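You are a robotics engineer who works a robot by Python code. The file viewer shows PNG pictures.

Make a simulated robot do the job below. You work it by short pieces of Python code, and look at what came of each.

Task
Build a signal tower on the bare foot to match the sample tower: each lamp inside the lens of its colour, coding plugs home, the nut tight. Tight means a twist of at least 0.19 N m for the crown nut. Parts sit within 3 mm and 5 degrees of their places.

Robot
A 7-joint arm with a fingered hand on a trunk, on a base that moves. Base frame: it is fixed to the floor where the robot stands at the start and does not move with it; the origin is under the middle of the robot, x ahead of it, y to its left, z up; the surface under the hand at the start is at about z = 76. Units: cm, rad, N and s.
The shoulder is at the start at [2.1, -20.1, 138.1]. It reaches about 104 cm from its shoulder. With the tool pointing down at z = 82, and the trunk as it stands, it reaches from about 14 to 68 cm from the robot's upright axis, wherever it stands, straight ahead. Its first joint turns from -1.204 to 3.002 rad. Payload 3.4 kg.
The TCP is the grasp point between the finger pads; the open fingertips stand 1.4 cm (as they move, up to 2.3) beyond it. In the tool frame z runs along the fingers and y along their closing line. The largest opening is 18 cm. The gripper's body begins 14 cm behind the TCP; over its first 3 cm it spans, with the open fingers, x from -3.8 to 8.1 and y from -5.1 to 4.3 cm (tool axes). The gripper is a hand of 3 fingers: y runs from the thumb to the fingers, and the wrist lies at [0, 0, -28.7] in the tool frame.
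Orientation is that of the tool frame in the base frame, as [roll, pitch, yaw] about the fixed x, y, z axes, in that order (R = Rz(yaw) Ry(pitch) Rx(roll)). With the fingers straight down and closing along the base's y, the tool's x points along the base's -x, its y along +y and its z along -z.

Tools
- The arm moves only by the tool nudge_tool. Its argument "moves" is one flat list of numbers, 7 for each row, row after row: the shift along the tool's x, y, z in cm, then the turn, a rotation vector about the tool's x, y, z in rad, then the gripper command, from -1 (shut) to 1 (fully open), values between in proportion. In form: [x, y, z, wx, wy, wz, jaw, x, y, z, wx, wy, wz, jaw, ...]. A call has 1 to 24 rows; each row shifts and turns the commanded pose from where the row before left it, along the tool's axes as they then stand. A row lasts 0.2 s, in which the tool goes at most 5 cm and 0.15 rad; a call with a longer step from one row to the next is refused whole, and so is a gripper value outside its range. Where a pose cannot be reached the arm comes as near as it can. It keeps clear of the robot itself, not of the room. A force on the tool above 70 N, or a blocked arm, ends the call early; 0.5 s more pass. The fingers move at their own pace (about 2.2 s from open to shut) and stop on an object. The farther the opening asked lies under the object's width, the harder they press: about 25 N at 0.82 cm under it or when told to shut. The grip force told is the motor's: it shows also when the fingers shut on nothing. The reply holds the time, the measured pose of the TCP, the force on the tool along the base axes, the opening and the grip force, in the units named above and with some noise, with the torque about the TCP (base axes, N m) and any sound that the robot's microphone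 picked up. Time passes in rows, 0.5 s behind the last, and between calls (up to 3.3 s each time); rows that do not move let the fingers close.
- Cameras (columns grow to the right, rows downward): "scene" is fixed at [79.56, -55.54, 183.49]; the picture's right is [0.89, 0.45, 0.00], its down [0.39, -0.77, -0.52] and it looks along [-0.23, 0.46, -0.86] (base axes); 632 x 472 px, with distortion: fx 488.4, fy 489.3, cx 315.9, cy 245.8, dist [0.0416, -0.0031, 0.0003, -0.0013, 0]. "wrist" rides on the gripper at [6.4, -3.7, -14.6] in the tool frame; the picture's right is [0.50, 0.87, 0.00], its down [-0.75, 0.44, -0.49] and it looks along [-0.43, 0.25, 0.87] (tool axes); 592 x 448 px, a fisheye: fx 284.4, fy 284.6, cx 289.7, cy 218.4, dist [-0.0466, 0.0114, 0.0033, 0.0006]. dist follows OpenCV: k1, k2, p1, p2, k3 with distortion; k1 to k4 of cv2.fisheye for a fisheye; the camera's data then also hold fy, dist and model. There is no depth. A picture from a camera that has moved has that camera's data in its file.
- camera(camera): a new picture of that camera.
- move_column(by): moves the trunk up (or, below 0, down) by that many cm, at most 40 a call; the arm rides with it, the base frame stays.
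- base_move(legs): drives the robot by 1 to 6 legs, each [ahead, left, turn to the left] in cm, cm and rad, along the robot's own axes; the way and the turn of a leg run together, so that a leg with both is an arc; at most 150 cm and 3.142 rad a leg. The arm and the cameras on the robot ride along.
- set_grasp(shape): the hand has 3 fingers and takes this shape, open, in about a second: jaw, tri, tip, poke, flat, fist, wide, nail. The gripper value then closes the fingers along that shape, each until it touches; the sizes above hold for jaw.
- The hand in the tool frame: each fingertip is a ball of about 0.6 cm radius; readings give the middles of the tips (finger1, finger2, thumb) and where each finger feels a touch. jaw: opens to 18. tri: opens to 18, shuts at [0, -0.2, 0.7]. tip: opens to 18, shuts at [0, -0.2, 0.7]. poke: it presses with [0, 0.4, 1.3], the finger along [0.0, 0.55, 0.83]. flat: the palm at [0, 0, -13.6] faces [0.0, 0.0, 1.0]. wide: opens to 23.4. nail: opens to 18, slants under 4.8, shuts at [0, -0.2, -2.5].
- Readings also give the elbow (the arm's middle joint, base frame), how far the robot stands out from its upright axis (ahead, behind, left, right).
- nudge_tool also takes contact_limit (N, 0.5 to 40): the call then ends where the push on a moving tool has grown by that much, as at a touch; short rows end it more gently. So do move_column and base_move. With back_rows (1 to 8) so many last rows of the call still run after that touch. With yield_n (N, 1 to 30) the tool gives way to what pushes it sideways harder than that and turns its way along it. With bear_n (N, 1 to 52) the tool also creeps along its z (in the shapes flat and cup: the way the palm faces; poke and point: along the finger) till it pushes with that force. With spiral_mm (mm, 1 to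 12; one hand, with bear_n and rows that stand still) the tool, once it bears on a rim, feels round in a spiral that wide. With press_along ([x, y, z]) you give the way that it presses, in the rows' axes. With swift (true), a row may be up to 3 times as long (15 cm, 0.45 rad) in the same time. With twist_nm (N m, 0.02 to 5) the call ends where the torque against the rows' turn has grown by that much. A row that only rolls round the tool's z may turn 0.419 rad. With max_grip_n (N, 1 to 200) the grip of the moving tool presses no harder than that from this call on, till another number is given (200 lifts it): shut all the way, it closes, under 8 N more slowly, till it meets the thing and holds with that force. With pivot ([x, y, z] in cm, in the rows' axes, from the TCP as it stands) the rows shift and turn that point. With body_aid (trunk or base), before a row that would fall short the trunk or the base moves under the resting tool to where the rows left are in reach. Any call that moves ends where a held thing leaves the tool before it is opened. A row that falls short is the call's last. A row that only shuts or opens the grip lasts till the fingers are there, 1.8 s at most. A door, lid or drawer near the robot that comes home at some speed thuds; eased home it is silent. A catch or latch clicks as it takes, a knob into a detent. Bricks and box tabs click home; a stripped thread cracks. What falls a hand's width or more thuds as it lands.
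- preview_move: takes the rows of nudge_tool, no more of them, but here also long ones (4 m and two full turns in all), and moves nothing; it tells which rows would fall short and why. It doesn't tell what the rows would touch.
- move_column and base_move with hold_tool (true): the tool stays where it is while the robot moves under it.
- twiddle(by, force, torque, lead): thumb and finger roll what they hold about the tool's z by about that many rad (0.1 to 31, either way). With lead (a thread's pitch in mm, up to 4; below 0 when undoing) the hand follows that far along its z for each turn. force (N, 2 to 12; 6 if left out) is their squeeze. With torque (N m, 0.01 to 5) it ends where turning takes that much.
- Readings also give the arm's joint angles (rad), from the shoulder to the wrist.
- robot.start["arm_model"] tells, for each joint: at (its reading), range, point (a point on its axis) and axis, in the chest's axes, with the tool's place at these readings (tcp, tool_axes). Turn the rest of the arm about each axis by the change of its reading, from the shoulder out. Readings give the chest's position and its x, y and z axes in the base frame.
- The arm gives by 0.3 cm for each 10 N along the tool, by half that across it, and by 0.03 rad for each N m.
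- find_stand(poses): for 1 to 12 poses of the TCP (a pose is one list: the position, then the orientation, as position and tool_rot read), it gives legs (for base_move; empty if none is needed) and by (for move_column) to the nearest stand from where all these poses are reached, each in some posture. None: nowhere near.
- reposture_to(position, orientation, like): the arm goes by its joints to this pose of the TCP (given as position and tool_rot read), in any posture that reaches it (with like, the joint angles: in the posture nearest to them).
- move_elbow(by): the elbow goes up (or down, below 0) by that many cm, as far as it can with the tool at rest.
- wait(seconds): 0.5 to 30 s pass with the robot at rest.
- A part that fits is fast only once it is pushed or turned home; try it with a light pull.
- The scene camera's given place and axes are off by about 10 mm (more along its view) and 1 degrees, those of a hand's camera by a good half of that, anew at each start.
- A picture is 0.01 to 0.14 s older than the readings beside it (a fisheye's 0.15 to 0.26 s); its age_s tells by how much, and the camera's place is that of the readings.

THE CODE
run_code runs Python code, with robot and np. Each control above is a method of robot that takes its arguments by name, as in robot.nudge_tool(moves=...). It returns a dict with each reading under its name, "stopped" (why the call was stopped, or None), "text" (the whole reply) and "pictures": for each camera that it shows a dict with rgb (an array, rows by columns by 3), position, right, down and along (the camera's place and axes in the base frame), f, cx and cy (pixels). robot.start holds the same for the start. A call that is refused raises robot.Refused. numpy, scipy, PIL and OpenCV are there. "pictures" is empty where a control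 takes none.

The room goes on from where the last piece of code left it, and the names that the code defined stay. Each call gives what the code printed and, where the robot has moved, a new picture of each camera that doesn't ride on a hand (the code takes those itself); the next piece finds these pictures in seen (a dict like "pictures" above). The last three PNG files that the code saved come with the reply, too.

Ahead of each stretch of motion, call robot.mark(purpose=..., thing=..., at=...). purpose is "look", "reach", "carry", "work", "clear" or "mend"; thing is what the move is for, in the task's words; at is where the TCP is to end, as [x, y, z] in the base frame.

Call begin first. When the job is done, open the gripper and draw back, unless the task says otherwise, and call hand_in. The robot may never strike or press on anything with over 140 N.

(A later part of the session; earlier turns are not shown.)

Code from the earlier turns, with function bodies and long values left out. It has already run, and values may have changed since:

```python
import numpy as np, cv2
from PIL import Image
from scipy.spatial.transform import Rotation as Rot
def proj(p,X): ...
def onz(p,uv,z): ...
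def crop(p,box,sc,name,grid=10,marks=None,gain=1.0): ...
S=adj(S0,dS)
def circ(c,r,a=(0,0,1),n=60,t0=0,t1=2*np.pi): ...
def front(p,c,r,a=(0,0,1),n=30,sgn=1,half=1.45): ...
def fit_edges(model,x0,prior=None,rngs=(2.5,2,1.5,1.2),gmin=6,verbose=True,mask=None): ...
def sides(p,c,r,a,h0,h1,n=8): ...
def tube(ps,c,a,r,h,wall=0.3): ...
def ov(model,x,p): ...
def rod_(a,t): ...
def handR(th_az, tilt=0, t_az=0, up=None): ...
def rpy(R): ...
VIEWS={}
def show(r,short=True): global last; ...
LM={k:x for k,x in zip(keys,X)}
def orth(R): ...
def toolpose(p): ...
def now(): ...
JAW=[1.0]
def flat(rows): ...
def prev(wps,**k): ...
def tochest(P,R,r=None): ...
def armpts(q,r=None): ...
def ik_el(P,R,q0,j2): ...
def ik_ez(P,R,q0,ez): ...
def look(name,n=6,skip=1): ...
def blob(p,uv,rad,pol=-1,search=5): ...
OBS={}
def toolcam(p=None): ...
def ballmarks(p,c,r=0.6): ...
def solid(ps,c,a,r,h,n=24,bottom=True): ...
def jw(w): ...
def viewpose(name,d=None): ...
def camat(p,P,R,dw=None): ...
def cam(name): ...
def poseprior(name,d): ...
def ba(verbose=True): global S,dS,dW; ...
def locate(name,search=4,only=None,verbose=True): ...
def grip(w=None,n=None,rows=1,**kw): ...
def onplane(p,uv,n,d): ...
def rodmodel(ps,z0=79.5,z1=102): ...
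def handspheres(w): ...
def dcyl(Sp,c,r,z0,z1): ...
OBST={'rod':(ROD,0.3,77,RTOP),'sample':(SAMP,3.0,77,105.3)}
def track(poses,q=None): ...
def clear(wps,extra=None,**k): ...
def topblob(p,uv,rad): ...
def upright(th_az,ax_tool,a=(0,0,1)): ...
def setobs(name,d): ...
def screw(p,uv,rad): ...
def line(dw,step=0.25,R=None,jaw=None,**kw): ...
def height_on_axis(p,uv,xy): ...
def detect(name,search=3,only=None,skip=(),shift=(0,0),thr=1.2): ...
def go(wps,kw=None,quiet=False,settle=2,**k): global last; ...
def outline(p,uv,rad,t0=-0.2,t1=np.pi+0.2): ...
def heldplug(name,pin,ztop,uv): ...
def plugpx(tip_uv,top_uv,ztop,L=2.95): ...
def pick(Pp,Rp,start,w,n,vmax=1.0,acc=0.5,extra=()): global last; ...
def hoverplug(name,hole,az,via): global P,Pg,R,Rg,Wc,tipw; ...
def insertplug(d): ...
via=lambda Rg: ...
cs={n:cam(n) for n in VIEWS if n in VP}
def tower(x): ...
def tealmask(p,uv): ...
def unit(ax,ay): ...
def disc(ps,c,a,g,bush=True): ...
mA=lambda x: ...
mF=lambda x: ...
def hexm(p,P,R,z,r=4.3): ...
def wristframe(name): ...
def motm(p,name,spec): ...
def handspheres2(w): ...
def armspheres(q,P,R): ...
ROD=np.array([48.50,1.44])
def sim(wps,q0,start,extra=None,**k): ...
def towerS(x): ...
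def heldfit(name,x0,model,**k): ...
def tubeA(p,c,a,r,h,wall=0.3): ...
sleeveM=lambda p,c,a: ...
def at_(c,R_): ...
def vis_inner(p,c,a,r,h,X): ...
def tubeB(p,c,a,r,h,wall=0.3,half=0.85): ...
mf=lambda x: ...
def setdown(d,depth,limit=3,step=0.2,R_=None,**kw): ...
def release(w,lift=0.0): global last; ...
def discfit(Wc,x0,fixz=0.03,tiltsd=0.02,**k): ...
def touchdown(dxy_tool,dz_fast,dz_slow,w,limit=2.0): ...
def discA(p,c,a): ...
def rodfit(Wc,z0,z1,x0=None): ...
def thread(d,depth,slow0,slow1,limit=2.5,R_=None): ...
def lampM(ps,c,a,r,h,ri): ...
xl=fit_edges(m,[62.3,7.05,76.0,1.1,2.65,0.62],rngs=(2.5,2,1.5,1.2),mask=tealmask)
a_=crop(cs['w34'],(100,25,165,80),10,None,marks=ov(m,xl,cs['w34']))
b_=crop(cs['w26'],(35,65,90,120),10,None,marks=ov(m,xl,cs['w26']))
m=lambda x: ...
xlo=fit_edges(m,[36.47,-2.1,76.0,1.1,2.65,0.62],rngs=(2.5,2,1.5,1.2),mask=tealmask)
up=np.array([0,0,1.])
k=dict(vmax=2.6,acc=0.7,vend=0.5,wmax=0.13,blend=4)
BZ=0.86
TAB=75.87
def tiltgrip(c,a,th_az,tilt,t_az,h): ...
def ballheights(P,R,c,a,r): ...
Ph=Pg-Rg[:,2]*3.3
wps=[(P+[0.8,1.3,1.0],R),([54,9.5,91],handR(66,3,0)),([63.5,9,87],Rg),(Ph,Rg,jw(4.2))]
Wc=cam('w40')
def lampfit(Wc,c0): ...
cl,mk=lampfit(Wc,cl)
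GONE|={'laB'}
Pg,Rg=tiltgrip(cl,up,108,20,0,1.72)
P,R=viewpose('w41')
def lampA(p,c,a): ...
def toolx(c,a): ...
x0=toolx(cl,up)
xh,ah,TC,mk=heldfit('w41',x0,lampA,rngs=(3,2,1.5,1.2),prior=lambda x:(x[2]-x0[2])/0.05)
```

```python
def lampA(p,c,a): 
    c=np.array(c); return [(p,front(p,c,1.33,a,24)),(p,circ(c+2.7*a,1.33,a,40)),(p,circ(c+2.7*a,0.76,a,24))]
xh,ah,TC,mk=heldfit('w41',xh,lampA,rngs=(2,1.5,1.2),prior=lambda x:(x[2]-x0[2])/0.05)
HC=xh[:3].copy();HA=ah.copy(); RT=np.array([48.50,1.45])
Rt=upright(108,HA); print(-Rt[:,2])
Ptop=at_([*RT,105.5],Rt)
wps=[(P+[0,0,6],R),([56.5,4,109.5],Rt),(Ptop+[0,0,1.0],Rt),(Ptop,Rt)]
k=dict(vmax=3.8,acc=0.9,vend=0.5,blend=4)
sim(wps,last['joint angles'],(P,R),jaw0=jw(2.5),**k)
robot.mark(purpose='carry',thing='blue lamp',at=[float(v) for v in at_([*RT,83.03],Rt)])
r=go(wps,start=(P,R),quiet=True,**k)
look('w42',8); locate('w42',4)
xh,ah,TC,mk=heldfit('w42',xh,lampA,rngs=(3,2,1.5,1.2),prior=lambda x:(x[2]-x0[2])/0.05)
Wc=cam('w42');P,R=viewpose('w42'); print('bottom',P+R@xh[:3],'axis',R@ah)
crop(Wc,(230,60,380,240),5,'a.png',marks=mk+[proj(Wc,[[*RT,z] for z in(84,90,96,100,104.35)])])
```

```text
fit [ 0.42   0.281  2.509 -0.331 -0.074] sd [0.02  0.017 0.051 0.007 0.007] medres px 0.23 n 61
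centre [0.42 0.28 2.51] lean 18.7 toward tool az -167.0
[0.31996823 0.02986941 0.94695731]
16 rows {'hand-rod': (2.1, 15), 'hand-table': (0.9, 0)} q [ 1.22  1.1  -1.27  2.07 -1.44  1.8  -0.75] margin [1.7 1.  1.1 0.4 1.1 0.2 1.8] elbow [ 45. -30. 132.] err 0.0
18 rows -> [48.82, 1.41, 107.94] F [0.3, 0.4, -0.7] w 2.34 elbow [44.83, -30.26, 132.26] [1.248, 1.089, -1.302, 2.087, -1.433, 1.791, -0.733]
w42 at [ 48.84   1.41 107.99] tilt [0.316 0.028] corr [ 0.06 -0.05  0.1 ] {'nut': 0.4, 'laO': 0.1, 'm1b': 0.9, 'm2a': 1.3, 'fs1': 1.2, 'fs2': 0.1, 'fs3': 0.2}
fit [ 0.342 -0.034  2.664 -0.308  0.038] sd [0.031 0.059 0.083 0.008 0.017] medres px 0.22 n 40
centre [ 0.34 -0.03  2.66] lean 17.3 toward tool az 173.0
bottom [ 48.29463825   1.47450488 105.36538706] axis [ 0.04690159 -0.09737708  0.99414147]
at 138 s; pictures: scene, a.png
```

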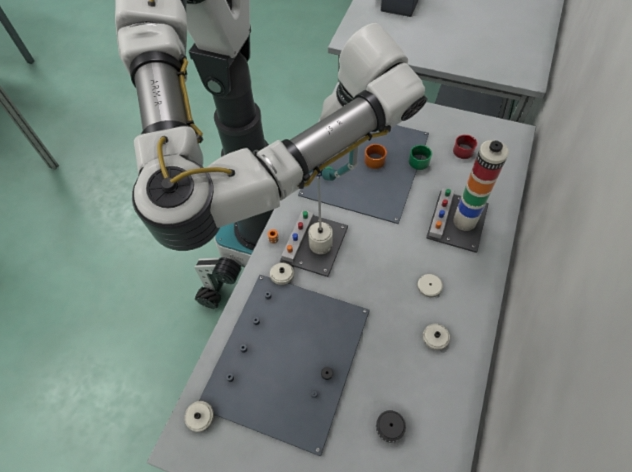

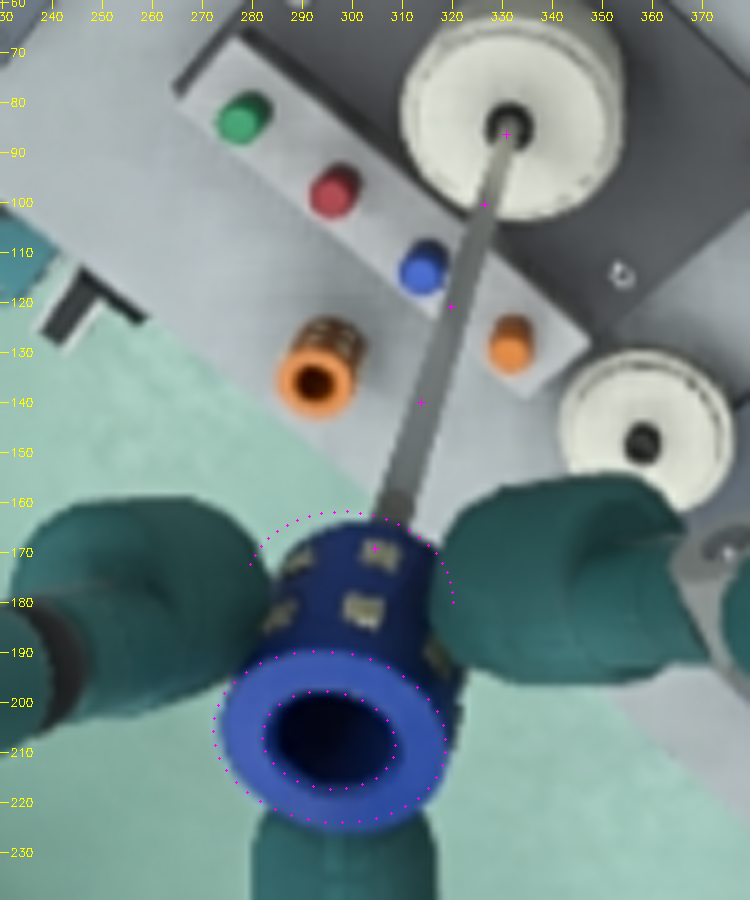

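```python
_tm={}
def tealimg(p):
    key=id(p['rgb'])
    if key not in _tm:
        c=p['rgb']; s_=c.sum(2)+1
        t=((c[...,1]-c[...,0])/s_>0.075)&((c[...,2]-c[...,0])/s_>0.065)&(np.abs(c[...,2]-c[...,1])/s_<0.04)
        t=cv2.morphologyEx(t.astype(np.uint8),cv2.MORPH_OPEN,np.ones((5,5),np.uint8)); _tm[key]=(cv2.dilate(t,cv2.getStructuringElement(cv2.MORPH_ELLIPSE,(7,7))),p['rgb'])
    return _tm[key][0]
def tealmask(p,uv):
    t=tealimg(p);H,Wd=t.shape; u=np.clip(np.round(uv[:,0]).astype(int),0,Wd-1);v=np.clip(np.round(uv[:,1]).astype(int),0,H-1)
    return (t[v,u]==0)&(uv[:,0]>3)&(uv[:,1]>3)&(uv[:,0]<Wd-4)&(uv[:,1]<H-4)
xh,ah,TC,mk=heldfit('w42',[*HC,-0.331,-0.074],lampA,rngs=(2.5,2,1.5,1.2),prior=lambda x:(x[2]-2.5)/0.03)
print('bottom',P+R@xh[:3],'axis',R@ah)
crop(TC,(245,135,355,245),8,'b.png',marks=mk)
```

```text
fit [ 0.345  0.308  2.642 -0.313 -0.078] sd [0.032 0.014 0.061 0.007 0.007] medres px 0.19 n 59
centre [0.35 0.31 2.64] lean 17.9 toward tool az -166.0
bottom [ 48.40708144   1.14997982 105.36078273] axis [0.01023547 0.00598096 0.99992909]
at 138 s; pictures: b.png
```

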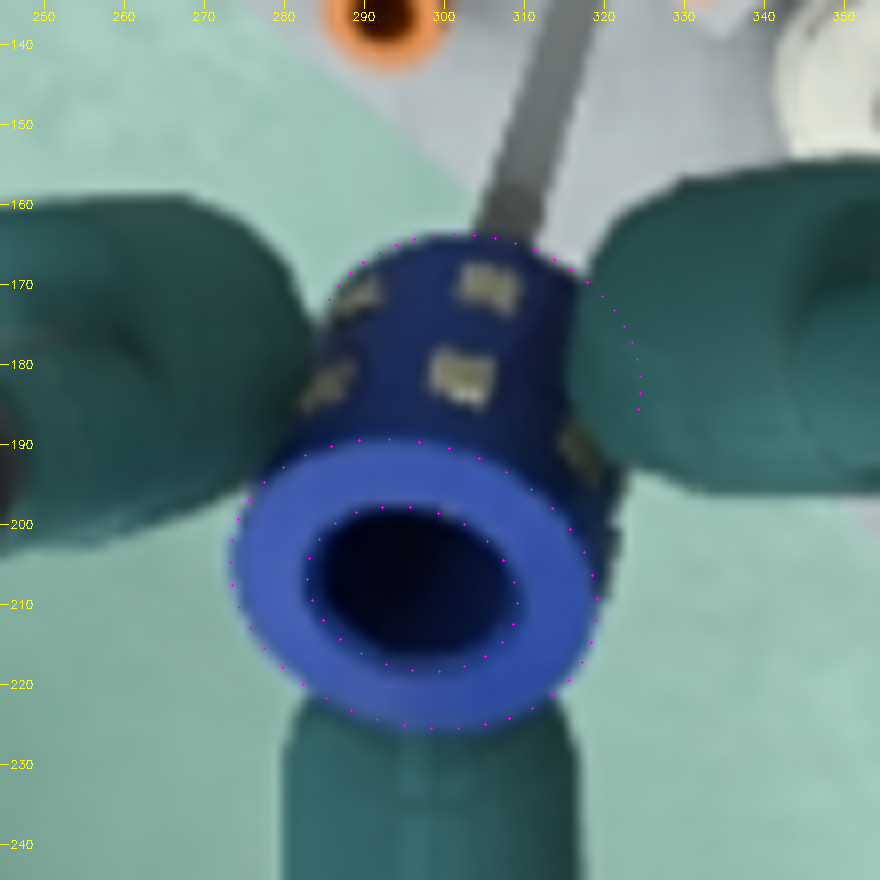

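```python
HC=np.array([0.39,0.29,2.56])
wps=[(at_([RT[0]+0.08,RT[1],105.0],R),R),(at_([RT[0]+0.12,RT[1],100],R),),(at_([RT[0]+0.08,RT[1],84.7],R),)]
k=dict(vmax=2.2,acc=0.45,vend=0.4,blend=0.25)
sim(wps,last['joint angles'],(P,R),jaw0=jw(2.5),**k)
r=go(wps,start=(P,R),quiet=True,**k)
look('w43',8); locate('w43',4)
Wc=cam('w43');P,R=viewpose('w43')
xh,ah,TC,mk=heldfit('w43',xh,lampA,rngs=(2.5,2,1.5,1.2),prior=lambda x:(x[2]-2.56)/0.02)
print('bottom',P+R@xh[:3],'axis',R@ah)
mf=lambda x:[(Wc,front(Wc,[x[0],x[1],83.03],2.5,half=0.8)),(Wc,front(Wc,[x[0],x[1],82.63],2.94,half=1.4,sgn=-1))]+[(Wc,q) for q in sides(Wc,[x[0],x[1],0],0.28,(0,0,1),88,95,30)]
xf2=fit_edges(mf,ROD,rngs=(2,1.5,1.2),mask=tealmask)
crop(Wc,(225,115,365,280),6,'a.png',marks=mk+ov(mf,xf2,Wc),gain=1.1)
```

```text
15 rows {'hand-rod': (0.5, 4), 'hand-stack': (2.1, 14)} q [ 0.96  1.01 -1.47  1.86 -1.75  1.46 -0.9 ] margin [1.7 1.4 1.1 0.4 1.1 0.2 2.1] elbow [ 44. -29. 125.] err 0.0
17 rows -> [48.76, 1.81, 87.23] F [-0.3, 0.4, -1.1] w 2.34 elbow [43.9, -28.31, 124.8] [0.955, 0.998, -1.468, 1.871, -1.759, 1.468, -0.874]
w43 at [48.82  1.8  87.34] tilt [0.316 0.028] corr [ 0.11 -0.07  0.1 ] {'p1': 0.2, 'p2': 0.3, 'nut': 0.0, 'laO': 0.3, 'm1a': 0.9, 'm2a': 0.6, 'fs2': 0.5, 'fs3': 0.1}
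fit [ 0.372  0.291  2.556 -0.307 -0.081] sd [0.016 0.013 0.02  0.006 0.005] medres px 0.16 n 60
centre [0.37 0.29 2.56] lean 17.6 toward tool az -165.0
bottom [48.43599327  1.56478997 84.78015177] axis [0.01494715 0.01105283 0.99982655]
fit [48.569  1.425] sd [0.011 0.008] medres px 0.16 n 48
at 141 s; pictures: scene, a.png
```

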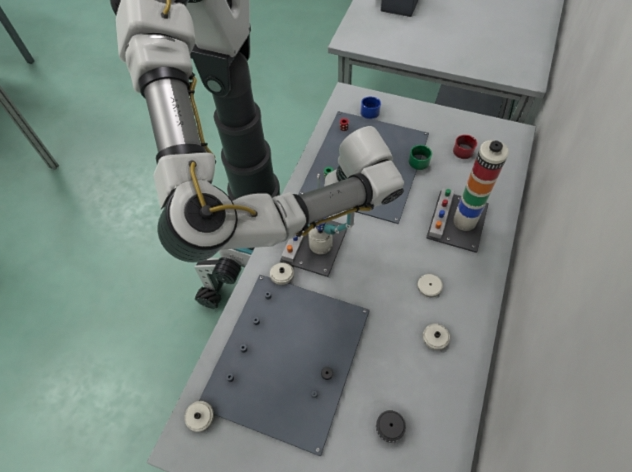

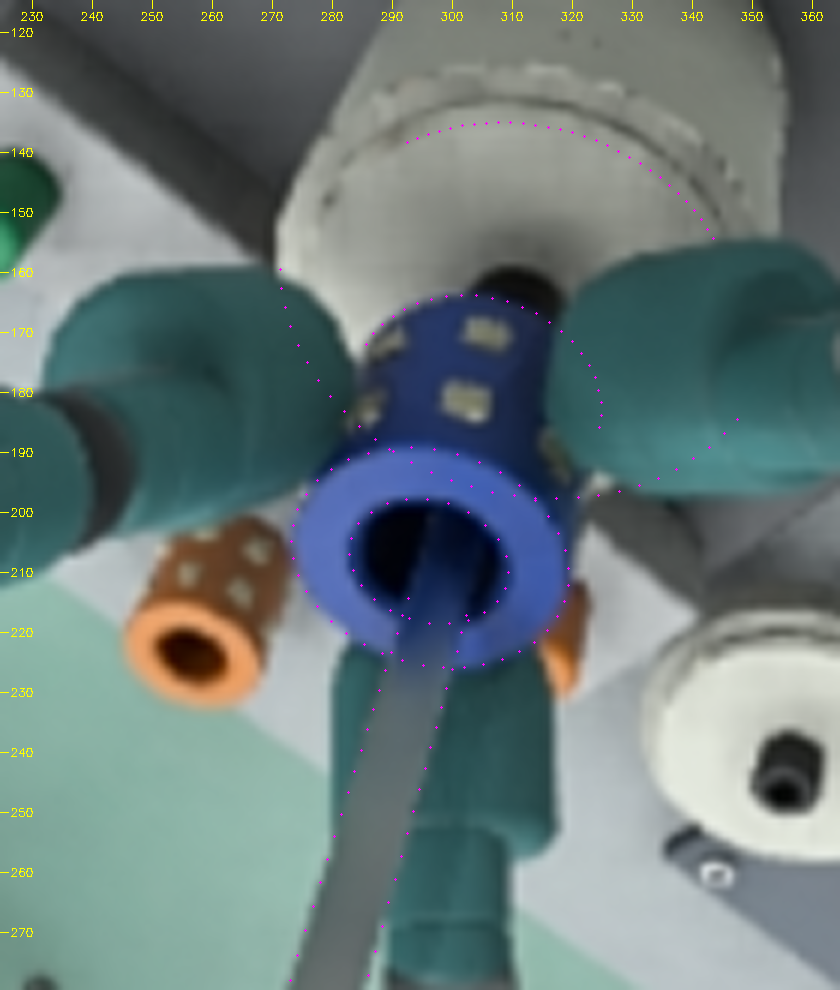

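```python
r=setdown(xf2-(P+R@xh[:3])[:2],2.2,limit=3.5)
look('w44',8); locate('w44',4)
Wc=cam('w44');P,R=viewpose('w44')
xh,ah,TC,mk=heldfit('w44',xh,lampA,rngs=(2.5,2,1.5,1.2),prior=lambda x:(x[2]-2.56)/0.05)
print('bottom',P+R@xh[:3],'axis',R@ah)
crop(Wc,(225,115,365,280),6,'a.png',marks=mk+[proj(Wc,front(Wc,[*xf2,83.03],1.33))],gain=1.1)
```

```text
clock: 143.2
position: [49.09, 1.66, 86.15]
tool_rot: [-3.064, 0.314, 0.327]
contact_force: [0.2, 0.8, 0.2]
torque: [-0.01, -0.01, -0.02]
grip_width: 2.34
grip_force: 6.9
fingertips: [[1.55, 0.92, 0.67], [-1.54, 0.91, 0.65], [-0.03, -1.64, 0.7]]
touch: [[1.19, 0.79, 0.82], [-1.16, 0.72, 0.62], [-0.02, -1.16, 0.68]]
joint angles: [0.942, 0.993, -1.471, 1.847, -1.77, 1.452, -0.89]
elbow: [44.05, -28.48, 124.46]
joints allow a turn about the tool's z of: [3.84, -2.094]
trunk travel left (down, up): [-48.6, 5.6]
stopped in row 9: the force on the tool changed by as much as was asked; the commanded pose now lies on the row's line, as far along as the tool got
w44 at [48.99  1.61 86.09] tilt [0.316 0.027] corr [ 0.    0.   -0.05] {'p1': 0.0, 'nut': 0.3, 'laO': 0.1, 'm1a': 0.9, 'fs1': 0.3, 'fs2': 0.2, 'fs3': 0.3}
fit [ 0.314  0.258  2.572 -0.263 -0.066] sd [0.028 0.015 0.044 0.009 0.006] medres px 0.18 n 57
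centre [0.31 0.26 2.57] lean 15.2 toward tool az -166.0
bottom [48.53180312  1.39691467 83.53442339] axis [0.05760201 0.00847117 0.99830312]
at 143 s; pictures: scene, a.png
```

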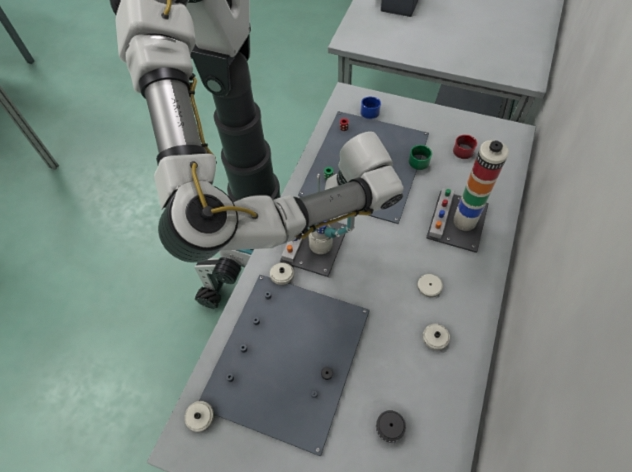

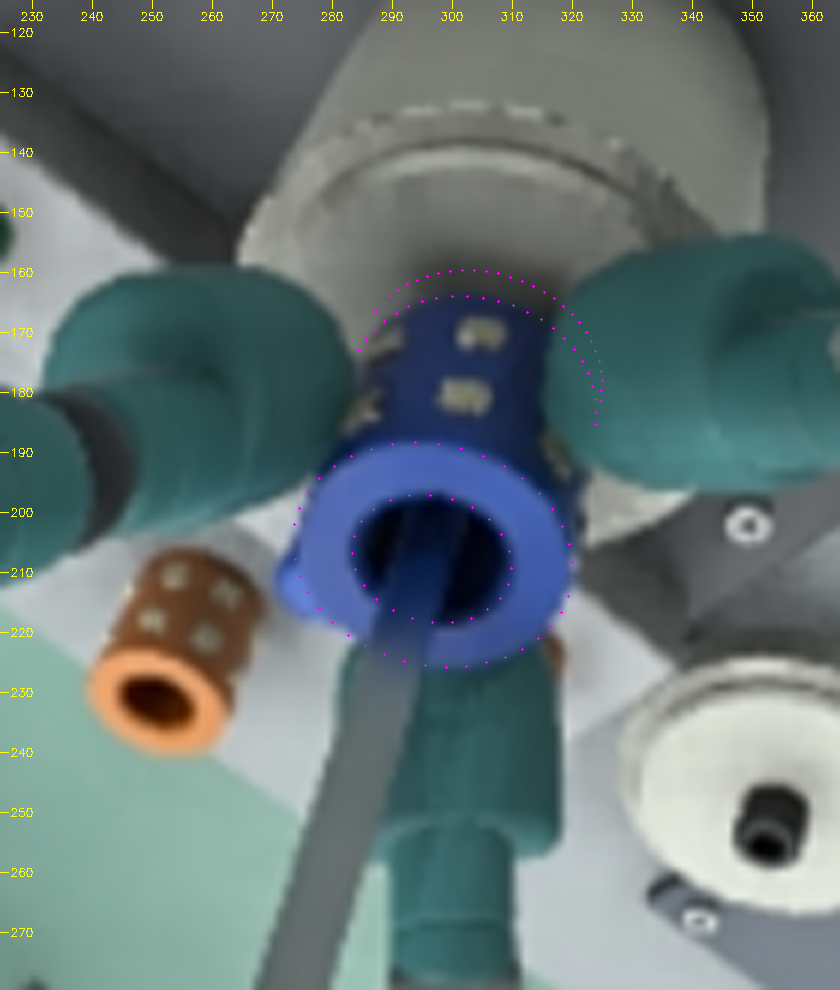

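```python
robot.mark(purpose='work',thing='blue lamp',at=[float(v) for v in P-[0,0,0.5]])
r=line([-0.04,0,-1.1],0.14,R=R,contact_limit=14,max_grip_n=20)
look('w45',8); locate('w45',4)
Wc=cam('w45');P,R=viewpose('w45')
xh,ah,TC,mk=heldfit('w45',xh,lampA,rngs=(2.5,2,1.5,1.2),prior=lambda x:(x[2]-2.5)/0.1)
print('bottom',P+R@xh[:3],'axis',R@ah)
crop(Wc,(225,115,365,280),6,'a.png',marks=[proj(Wc,front(Wc,[*xf2,83.03],1.33)),proj(Wc,circ([*xf2,85.73],1.33))],gain=1.1)
```

```text
stopped None
clock: 145.2
position: [48.98, 1.49, 85.37]
tool_rot: [-3.064, 0.314, 0.327]
contact_force: [-1.6, 0.0, 4.8]
torque: [0.02, -0.03, 0.0]
grip_width: 2.4
grip_force: 20.0
fingertips: [[1.42, 0.96, 0.56], [-1.57, 0.75, 0.59], [-0.05, -1.54, 0.57]]
touch: [[1.11, 0.71, 0.67], [-1.18, 0.69, 0.56], [0.02, -1.16, 0.61]]
joint angles: [0.93, 0.986, -1.477, 1.831, -1.778, 1.438, -0.897]
elbow: [44.14, -28.05, 123.86]
joints allow a turn about the tool's z of: [3.84, -2.094]
trunk travel left (down, up): [-48.6, 5.6]
w45 at [48.97  1.59 85.34] tilt [0.317 0.028] corr [ 0.13  0.09 -0.03] {'p1': 0.2, 'nut': 0.2, 'laO': 0.2, 'm2a': 1.1, 'fs1': 0.4, 'fs2': 0.4, 'fs3': 0.0}
fit [ 0.207  0.285  2.595 -0.242 -0.052] sd [0.023 0.018 0.051 0.006 0.008] medres px 0.16 n 58
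centre [0.21 0.29 2.6 ] lean 13.9 toward tool az -168.0
bottom [48.42247614  1.31444841 82.7952398 ] axis [0.08109081 0.00342088 0.99670034]
at 145 s; pictures: scene, a.png
```

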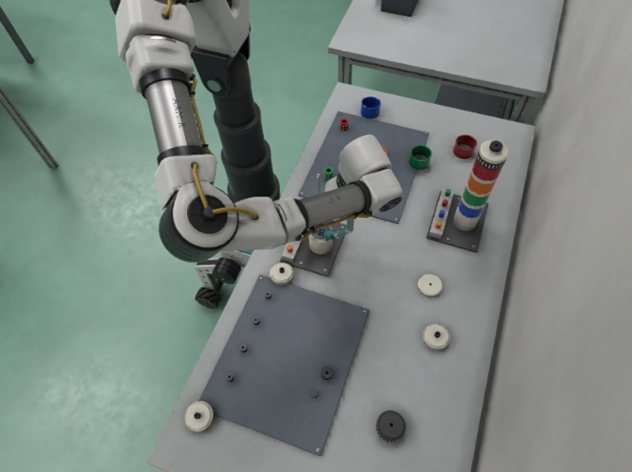

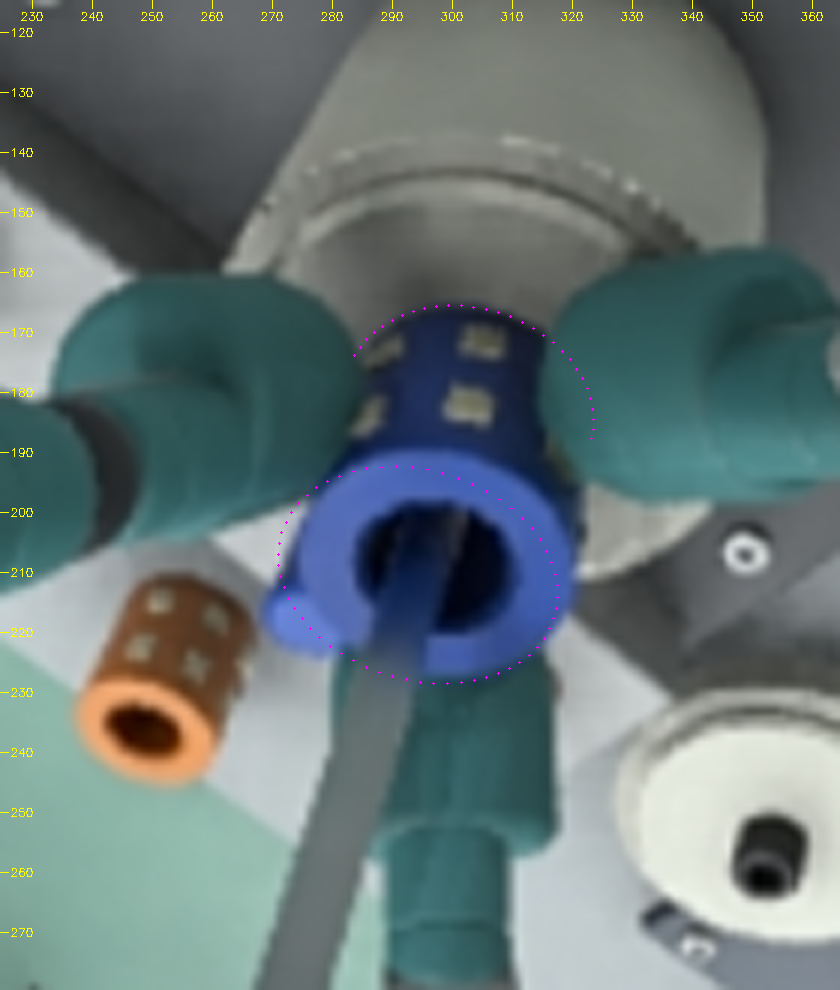

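```python
robot.mark(purpose='clear',thing='blue lamp',at=[float(v) for v in P+[0,0,0.1]])
r=robot.nudge_tool(moves=flat([[0,0,-0.12,0,0,0,jw(4.2)],[0,0,0,0,0,0,jw(4.2)]]),max_grip_n=7); JAW[0]=jw(4.2); show(r)
look('w46',8); locate('w46',4)
Wc=cam('w46');P,R=viewpose('w46')
xh,ah,TC,mk=heldfit('w46',[*xh[:3],-0.32,-0.08],lambda p,c,a:lampA(p,c,a)+[(p,q) for q in sides(p,c,1.33,a,0.2,2.5)],rngs=(3,2.5,2,1.5,1.2),prior=lambda x:(x[2]-2.6)/0.15)
print('bottom',P+R@xh[:3],'axis',R@ah)
crop(Wc,(225,115,365,280),6,'a.png',marks=mk,gain=1.1)
```

```text
clock: 146.3
position: [49.08, 1.59, 85.25]
tool_rot: [-3.064, 0.314, 0.327]
contact_force: [0.9, 0.3, -0.7]
torque: [0.01, -0.01, -0.02]
grip_width: 3.95
grip_force: 0.1
fingertips: [[2.21, 1.33, 0.68], [-2.36, 1.27, 0.76], [0.06, -2.47, 0.75]]
joint angles: [0.929, 0.986, -1.477, 1.829, -1.78, 1.436, -0.899]
elbow: [43.93, -28.24, 123.9]
joints allow a turn about the tool's z of: [3.84, -2.094]
trunk travel left (down, up): [-48.6, 5.6]
heard: snap
w46 at [49.    1.61 85.21] tilt [0.315 0.027] corr [ 0.05  0.   -0.05] {'p1': 0.1, 'nut': 0.2, 'laO': 0.3, 'fs1': 0.4, 'fs2': 0.3, 'fs3': 0.4}
fit [ 0.201  0.253  2.475 -0.347 -0.069] sd [0.02  0.016 0.052 0.006 0.006] medres px 0.21 n 70
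centre [0.2  0.25 2.47] lean 19.5 toward tool az -169.0
bottom [48.48091284  1.36092537 82.77806131] axis [-0.01732947 -0.0131843   0.99976227]
at 146 s; pictures: scene, a.png
```

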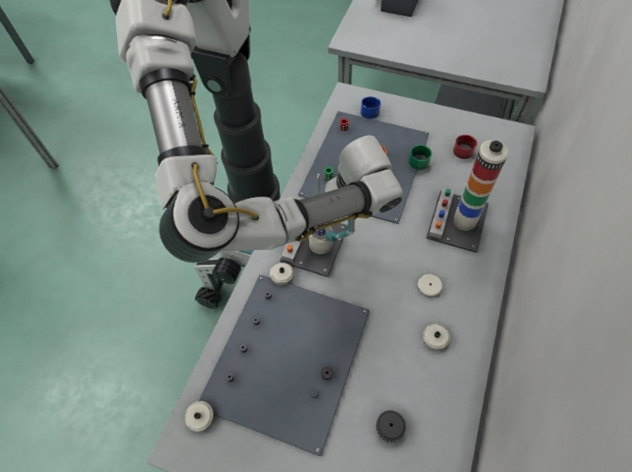

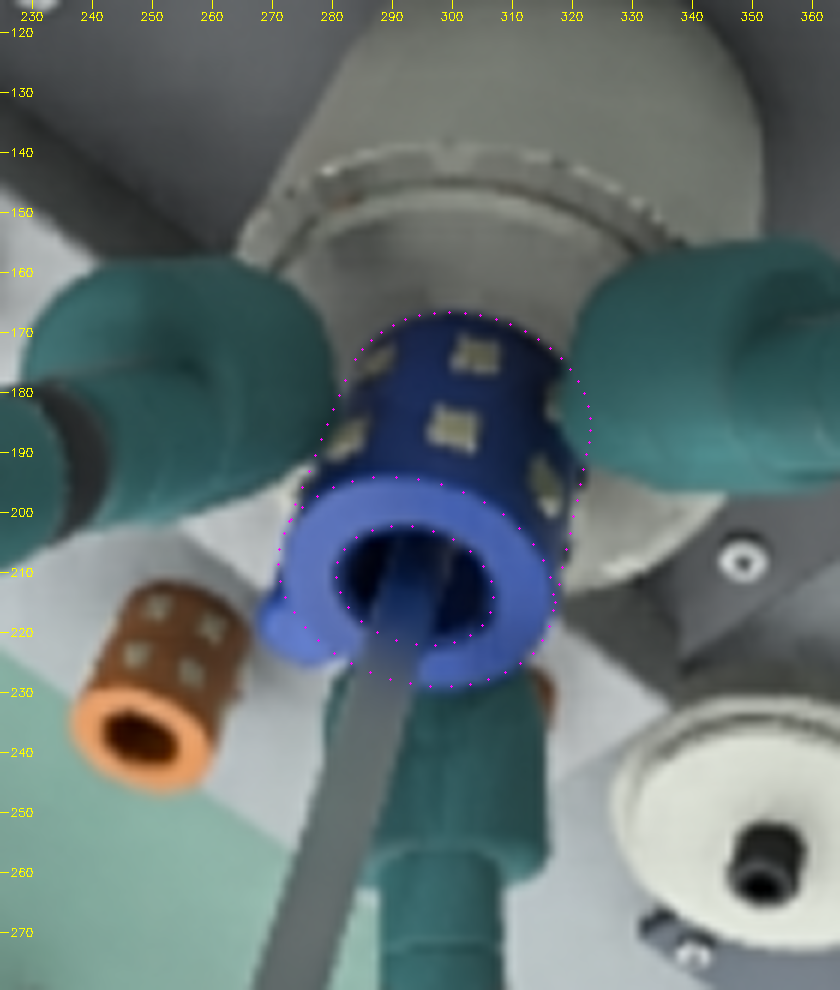

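```python
OBST['stack']=(ROD,2.95,77,82.9); OBST['lamp']=(ROD,1.35,77,85.55)
for n in ('w6','w10','w11','w12','w15','w22','w28','w40','w31','w34'): cs[n]=cam(n)
LEN={}
def lensfit(k,views,x0,zsd=0.15):
    m=lambda x:tube(views,x[:3],x[3:5],2.93,3.62,0.25)
    x=fit_edges(m,x0,rngs=(3,2,1.5,1.2),mask=tealmask,prior=lambda x:np.r_[(x[2]-x0[2])/zsd,x[3:5]/0.06]); LEN[k]=x; return m,x
ims=[]
for k_,vs,px,z0 in (('B',['w6','w10','w2'],(370.6,101.8),76.0),('O',['w11','w15','w22','w3'],(375.5,151.3),76.4),('G',['w1','w10','w12','w28'],(420.2,152.3),76.3),('R',['w1','w10','w12','w2'],(466,141.5),75.9)):
    c=onz(S,px,z0+3.62)[0]
    m,x=lensfit(k_,[S]+[cs[n] for n in vs],[c[0],c[1],z0,0,0])
    for p in (S,cs[vs[1]]):
        u=proj(p,x[:3]+[0,0,1.8])[0]; ims.append(crop(p,(u[0]-28,u[1]-28,u[0]+28,u[1]+28),6,None,grid=0,marks=ov(m,x,p),gain=1.2)[:330,:330])
Image.fromarray(np.vstack([np.hstack(ims[:4]),np.hstack(ims[4:])])).save('a.png')
xB=LEN['B']; aB=unit(*xB[3:5])
for th in (108,60,0):
    Pg,Rg=tiltgrip(xB[:3],aB,th,20.3,th-108,2.25); print(th,Pg.round(2),ballheights(Pg,Rg,xB[:3],aB,2.93))
    wps=[(P+[0.3,0,3.6],R),([57.5,3,91],R,jw(5)),([55,20,93],handR((108+th)/2,20,(th-108)/2),jw(7.6)),(Pg-Rg[:,2]*9+[0,-3,0],Rg),(Pg-Rg[:,2]*4.5,Rg),(Pg,Rg)]
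    sim(wps,last['joint angles'],(P,R),vmax=4,acc=1.0,blend=4); prev(wps,vmax=4,acc=1.0,blend=4)
```

```text
fit [40.581 50.582 76.122 -0.03   0.119] sd [0.018 0.046 0.022 0.005 0.005] medres px 0.31 n 354
fit [49.764 33.127 76.439  0.007  0.057] sd [0.012 0.022 0.014 0.003 0.004] medres px 0.33 n 477
fit [61.18  38.33  76.279 -0.005  0.069] sd [0.016 0.02  0.014 0.005 0.004] medres px 0.29 n 432
fit [71.048 48.03  75.795 -0.016  0.006] sd [0.017 0.034 0.017 0.005 0.005] medres px 0.29 n 467
108 [40.76 51.04 79.16] [(3.75, 0.99), (3.63, 3.1), (3.4, 2.63)]
22 rows {'hand-rod': (0.7, 2), 'hand-stack': (1.0, 0), 'hand-lamp': (0.5, 0), 'hand-table': (0.4, 21)} q [ 0.92 -0.38 -1.6   0.69 -1.86  1.46 -0.61] margin [1.9 0.  1.  0.7 1.  0.4 2. ] elbow [ 45.  21. 117.] err 0.0
22 rows: every row is in reach
fingertips at the last pose, as now bent (base frame): [[42.9, 50.3, 77.6], [38.9, 49.1, 79.2], [39.8, 53.4, 78.3]]
60 [40.74 50.81 79.19] [(3.75, 0.99), (3.63, 3.1), (3.4, 2.63)]
21 rows {'hand-rod': (0.7, 2), 'hand-stack': (1.0, 0), 'hand-lamp': (0.5, 0), 'hand-table': (0.8, 20), 'arm-rod': (4.4, 15)} q [ 0.86 -0.13 -1.55  1.17 -2.05  1.28  0.4 ] margin [1.9 0.3 1.  0.7 0.8 0.4 2. ] elbow [ 48.  11. 113.] err 0.0
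21 rows: every row is in reach
fingertips at the last pose, as now bent (base frame): [[41.8, 48.7, 77.8], [38.0, 50.9, 78.9], [42.0, 53.1, 78.4]]
0 [40.5  50.66 79.2 ] [(3.75, 0.99), (3.63, 3.1), (3.4, 2.63)]
25 rows {'hand-rod': (0.7, 2), 'hand-stack': (1.0, 0), 'hand-lamp': (0.5, 0), 'hand-table': (0.6, 24), 'arm-rod': (-1.3, 19)} q [ 0.71 -0.09 -1.51  1.48 -2.6   1.4   1.66] margin [1.9 0.3 1.1 0.6 0.3 0.4 1.3] elbow [ 44.   9. 109.] err 0.0
10 rows: every row is in reach
fingertips at the last pose, as now bent (base frame): [[39.4, 48.6, 77.7], [39.3, 53.0, 78.7], [43.2, 50.8, 78.7]]
at 146 s; pictures: scene, a.png
```

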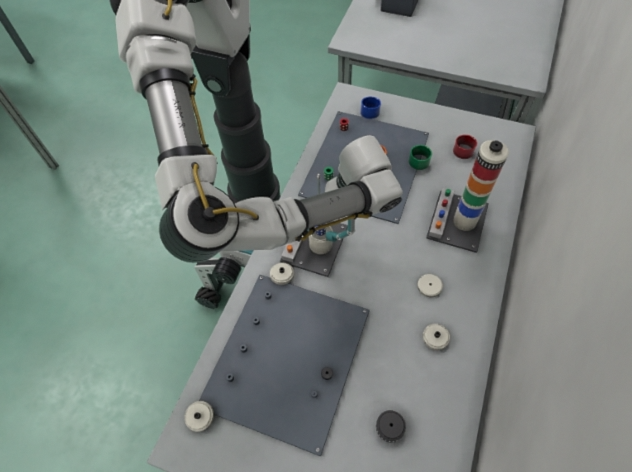

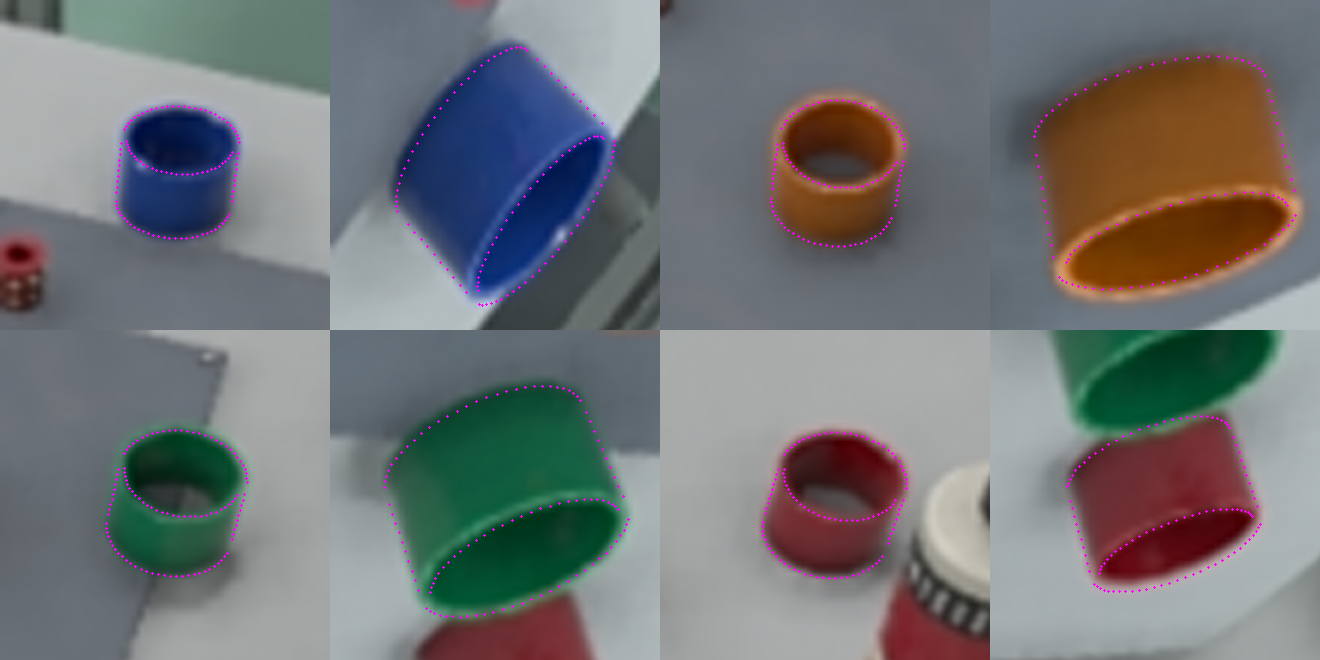

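```python
th=92; aB=unit(-0.02,0.09)
Pg,Rg=tiltgrip(xB[:3],aB,th,20.3,th-109,2.3)
wps=[(P+[0.3,0,3.8],R),([57.5,3,91],R,jw(5)),([55,20,93],handR(100,20,-8),jw(7.6)),(Pg-Rg[:,2]*9+[0,-3,0],Rg),(Pg-Rg[:,2]*4.8,Rg)]
k=dict(vmax=4.2,acc=1.0,blend=4,vend=0.7)
sim(wps,last['joint angles'],(P,R),**k); prev(wps,**k)
robot.mark(purpose='reach',thing='blue lens',at=[float(v) for v in Pg])
r=go(wps,start=(P,R),quiet=True,**k)
look('w47',8); locate('w47',4)
Wc=cam('w47');P,R=viewpose('w47')
def lensnear(Wc,x0,zsd=0.05,rngs=(5,4,3,2,1.5,1.2)):
    m=lambda x:tubeB(Wc,x[:3],unit(*x[3:5]),2.94,3.62,0.25)[:3]+[(Wc,q) for q in sides(Wc,x[:3],2.94,unit(*x[3:5]),0.3,3.3)]
    x0=np.array(x0,float)
    x=fit_edges(m,x0,rngs=rngs,mask=tealmask,prior=lambda x:(x[2]-x0[2])/zsd); return x,ov(m,x,Wc)
x,mk=lensnear(Wc,[*xB[:3],-0.02,0.09])
crop(Wc,(0,0,592,448),2,'a.png',grid=50,marks=[proj(Wc,LM[k]) for k in OBS['w47']])
crop(Wc,(235,110,365,240),7,'b.png',marks=mk,gain=1.2)
```

```text
20 rows {'hand-rod': (0.7, 2), 'hand-stack': (1.0, 0), 'hand-lamp': (0.5, 0), 'hand-table': (5.1, 19)} q [ 0.96 -0.22 -1.53  0.99 -1.85  1.44 -0.24] margin [1.9 0.2 1.  0.7 1.  0.4 2. ] elbow [ 49.  15. 117.] err 0.0
20 rows: every row is in reach
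fingertips at the last pose, as now bent (base frame): [[44.2, 49.5, 82.3], [40.0, 49.4, 83.7], [42.1, 53.4, 83.1]]
22 rows -> [42.2, 50.69, 83.63] F [-0.1, 1.0, -0.1] w 7.57 elbow [48.83, 15.29, 116.92] [0.958, -0.232, -1.534, 0.986, -1.854, 1.443, -0.241]
w47 at [42.24 50.79 83.64] tilt [ 0.316 -0.014] corr [ 0.   -0.1  -0.03] {'fs3': 0.2}
fit [40.747 50.366 76.298 -0.032  0.106] sd [0.016 0.012 0.02  0.003 0.003] medres px 0.2 n 149
at 151 s; pictures: scene, a.png, b.png
```

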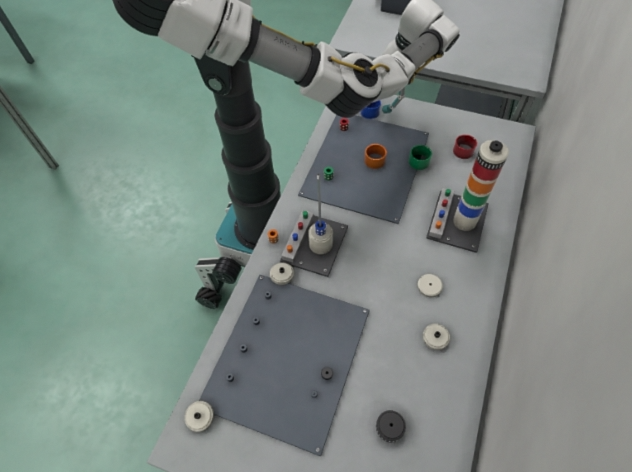

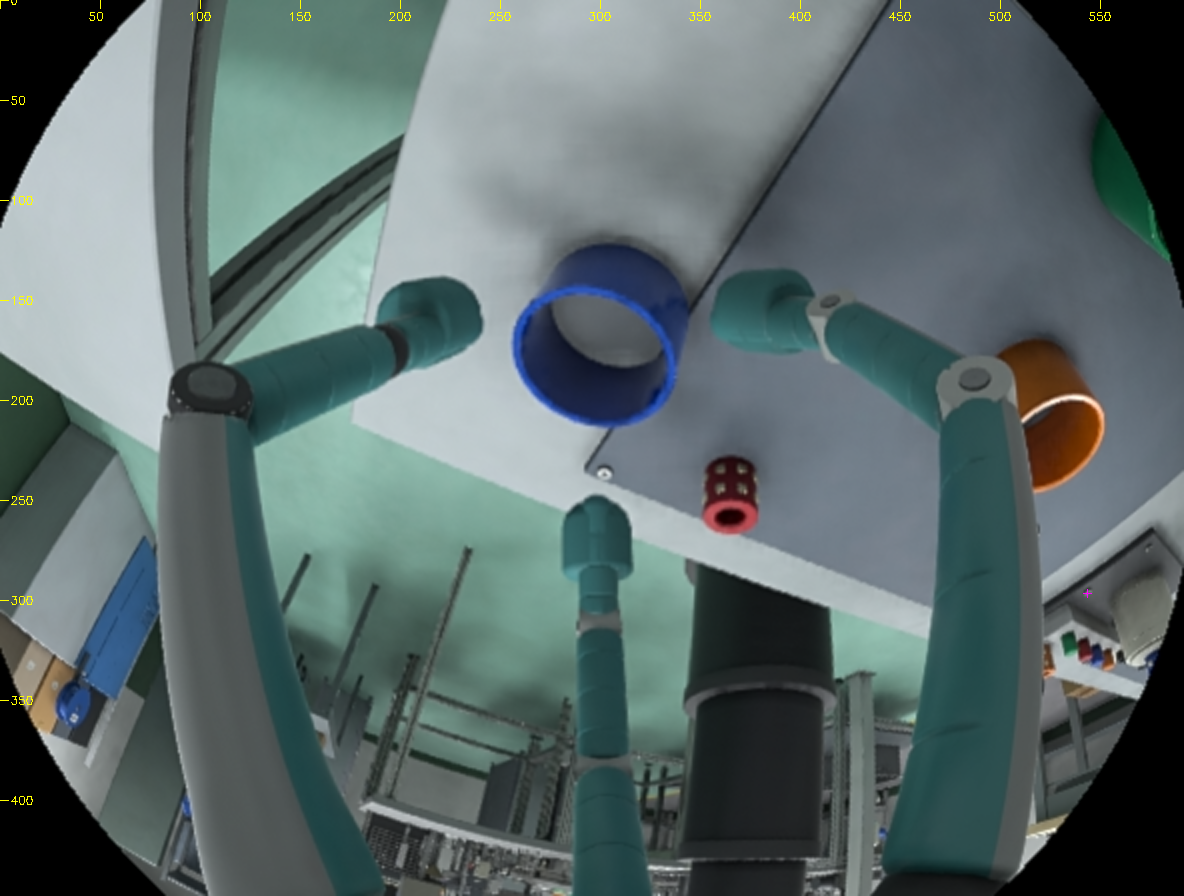

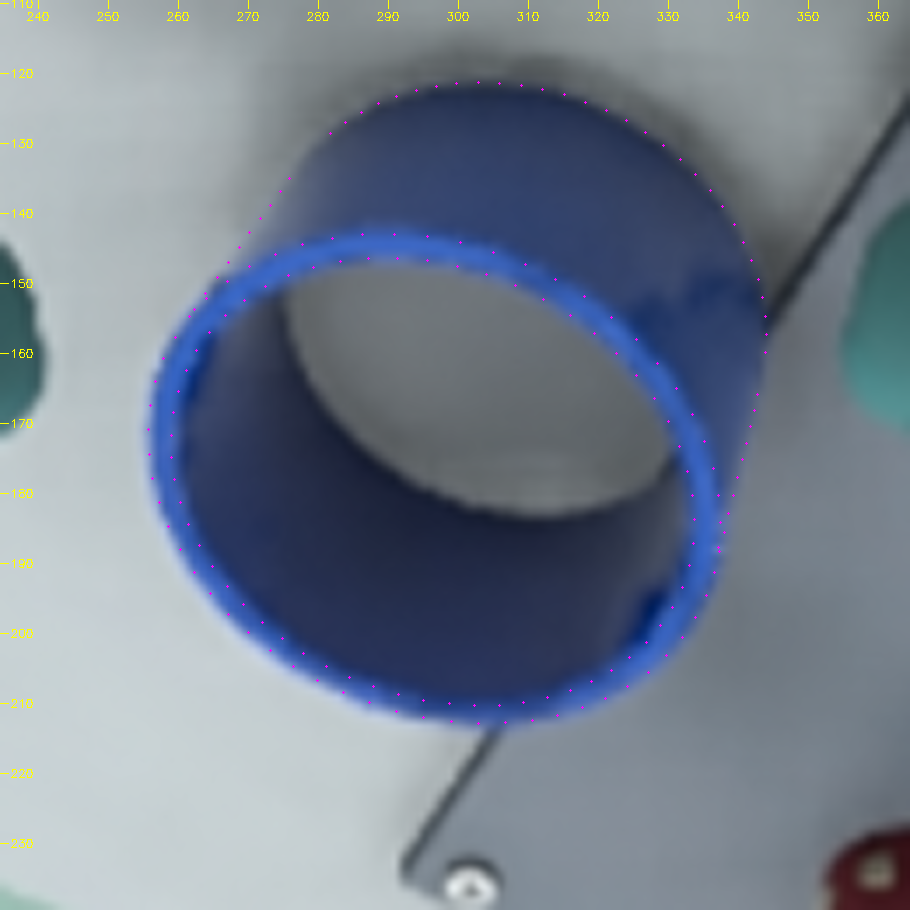

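```python
P,R=viewpose('w47')
cB=np.array(x[:3]); aB=unit(*x[3:5])
Pg,Rg=tiltgrip(cB,aB,92,20.3,92-109,2.25)
print(Pg,R.T@(Pg-P),Rot.from_matrix(R.T@Rg).as_rotvec() if 'Rot' in globals() else None)
print(ballheights(Pg,Rg,cB,aB,2.93))
Wc=cam('w47')
xx,mk=lensnear(Wc,x)
crop(Wc,(0,0,592,448),2,'a.png',grid=50,marks=mk,gain=1.3)
print(last['text'])
```

```text
[40.93412385 50.70199538 79.35471458] [0.11208748 0.15783624 4.47414197] [-0.01303504  0.01413797  0.00765408]
[(3.75, 0.98), (3.63, 3.09), (3.4, 2.65)]
fit [40.747 50.367 76.298 -0.032  0.106] sd [0.015 0.011 0.019 0.002 0.003] medres px 0.21 n 149
clock: 151.3
position: [42.2, 50.69, 83.63]
tool_rot: [-3.119, 0.319, 0.028]
contact_force: [-0.1, 1.0, -0.1]
mean force: [-0.12, 0.24, -0.16]
torque: [0.01, -0.01, -0.02]
grip_width: 7.57
grip_force: 0.0
shape: jaw
fingertips: [[3.79, 2.13, 0.7], [-3.75, 2.16, 0.71], [-0.02, -4.38, 0.73]]
joint angles: [0.958, -0.232, -1.534, 0.986, -1.854, 1.443, -0.241]
elbow: [48.83, 15.29, 116.92]
joints allow a turn about the tool's z of: [3.316, -2.618]
trunk travel left (down, up): [-48.6, 5.6]
robot x, y, heading: [15.54, 18.71, 0.138]
stands out: [51.1, 28.6, 36.0, 27.3]
chest position: [16.12, 18.71, 137.91]
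chest axes: [[0.99, 0.1407, -0.0045], [-0.1407, 0.9901, 0.0005], [0.0045, 0.0001, 1.0]]
at 151 s; pictures: a.png
```

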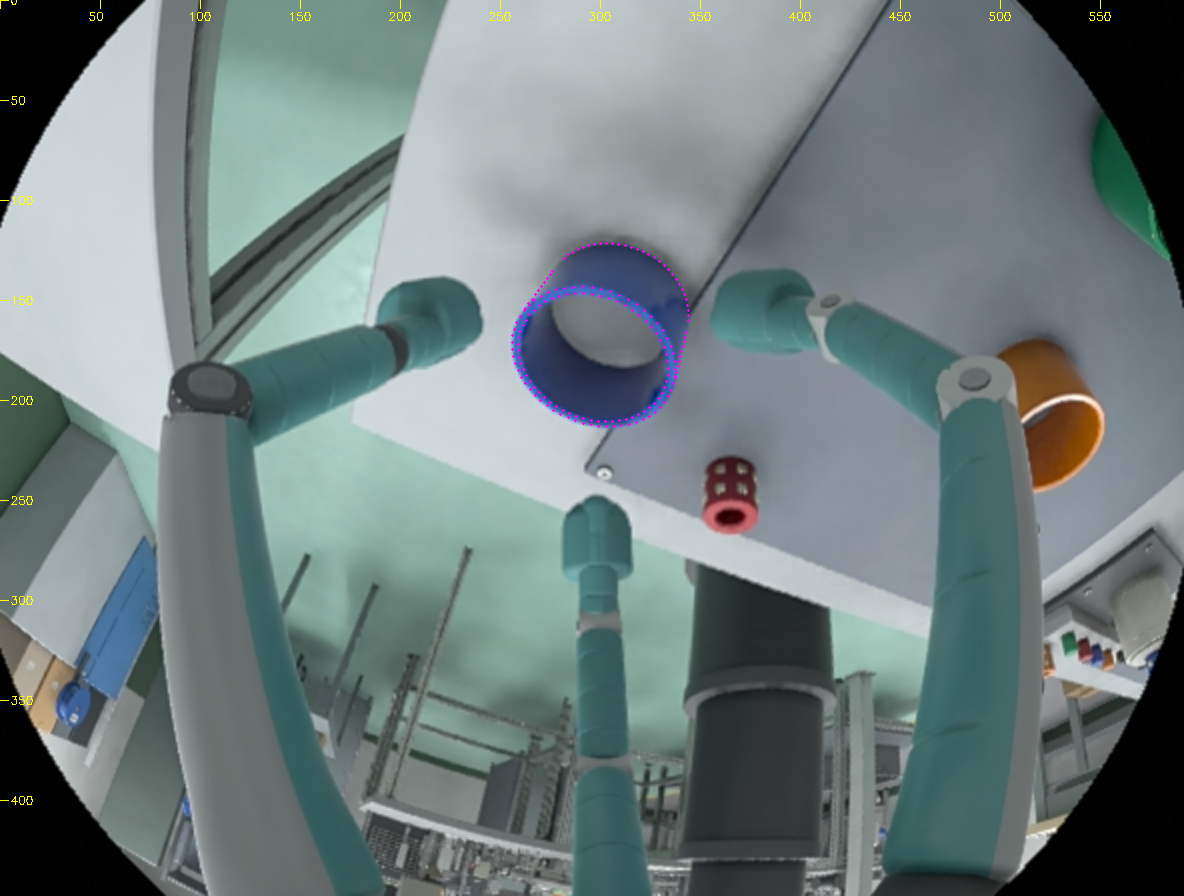

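```python
robot.mark(purpose='reach',thing='blue lens',at=[float(v) for v in Pg])
r=pick(Pg,Rg,(P,R),7.4,7)
look('w48'); P,R=locate('w48',4)
xh,ah,TC,mk=heldfit('w48',toolx(cB,aB),lambda p,c,a:tubeB(p,c,a,2.94,3.62,0.25)[:3],rngs=(5,4,3,2,1.5,1.2))
crop(VIEWS['w48']['p'],(170,80,430,330),4,'a.png',grid=20,marks=mk,gain=1.3)
print(P+R@xh[:3],R@ah)
```

```text
None
clock: 154.4
position: [41.03, 50.74, 79.31]
tool_rot: [-3.138, 0.306, 0.013]
contact_force: [0.4, 0.6, -0.1]
mean force: [0.07, 0.09, -0.21]
torque: [-0.01, -0.02, -0.04]
grip_width: 5.68
grip_force: 7.1
fingertips: [[3.01, 1.7, 0.67], [-3.02, 1.73, 0.79], [-0.01, -3.4, 0.67]]
touch: [[2.56, 1.49, 0.89], [-2.72, 1.54, 0.6], [-0.12, -2.97, 0.69]]
joint angles: [0.904, -0.262, -1.58, 0.908, -1.89, 1.384, -0.255]
elbow: [47.1, 16.05, 115.44]
joints allow a turn about the tool's z of: [3.316, -2.618]
trunk travel left (down, up): [-48.6, 5.6]
w48 at [41.03 50.77 79.33] tilt [0.302 0.001] corr [ 0.05 -0.02 -0.08] {'fs3': 0.4}
fit [ 0.609  0.222  2.867 -0.321 -0.103] sd [0.012 0.012 0.019 0.003 0.004] medres px 0.28 n 122
centre [0.61 0.22 2.87] lean 18.6 toward tool az -162.0
[40.74950791 50.54864813 76.40806281] [-0.00466136  0.09439245  0.99552344]
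at 154 s; pictures: scene, a.png
```

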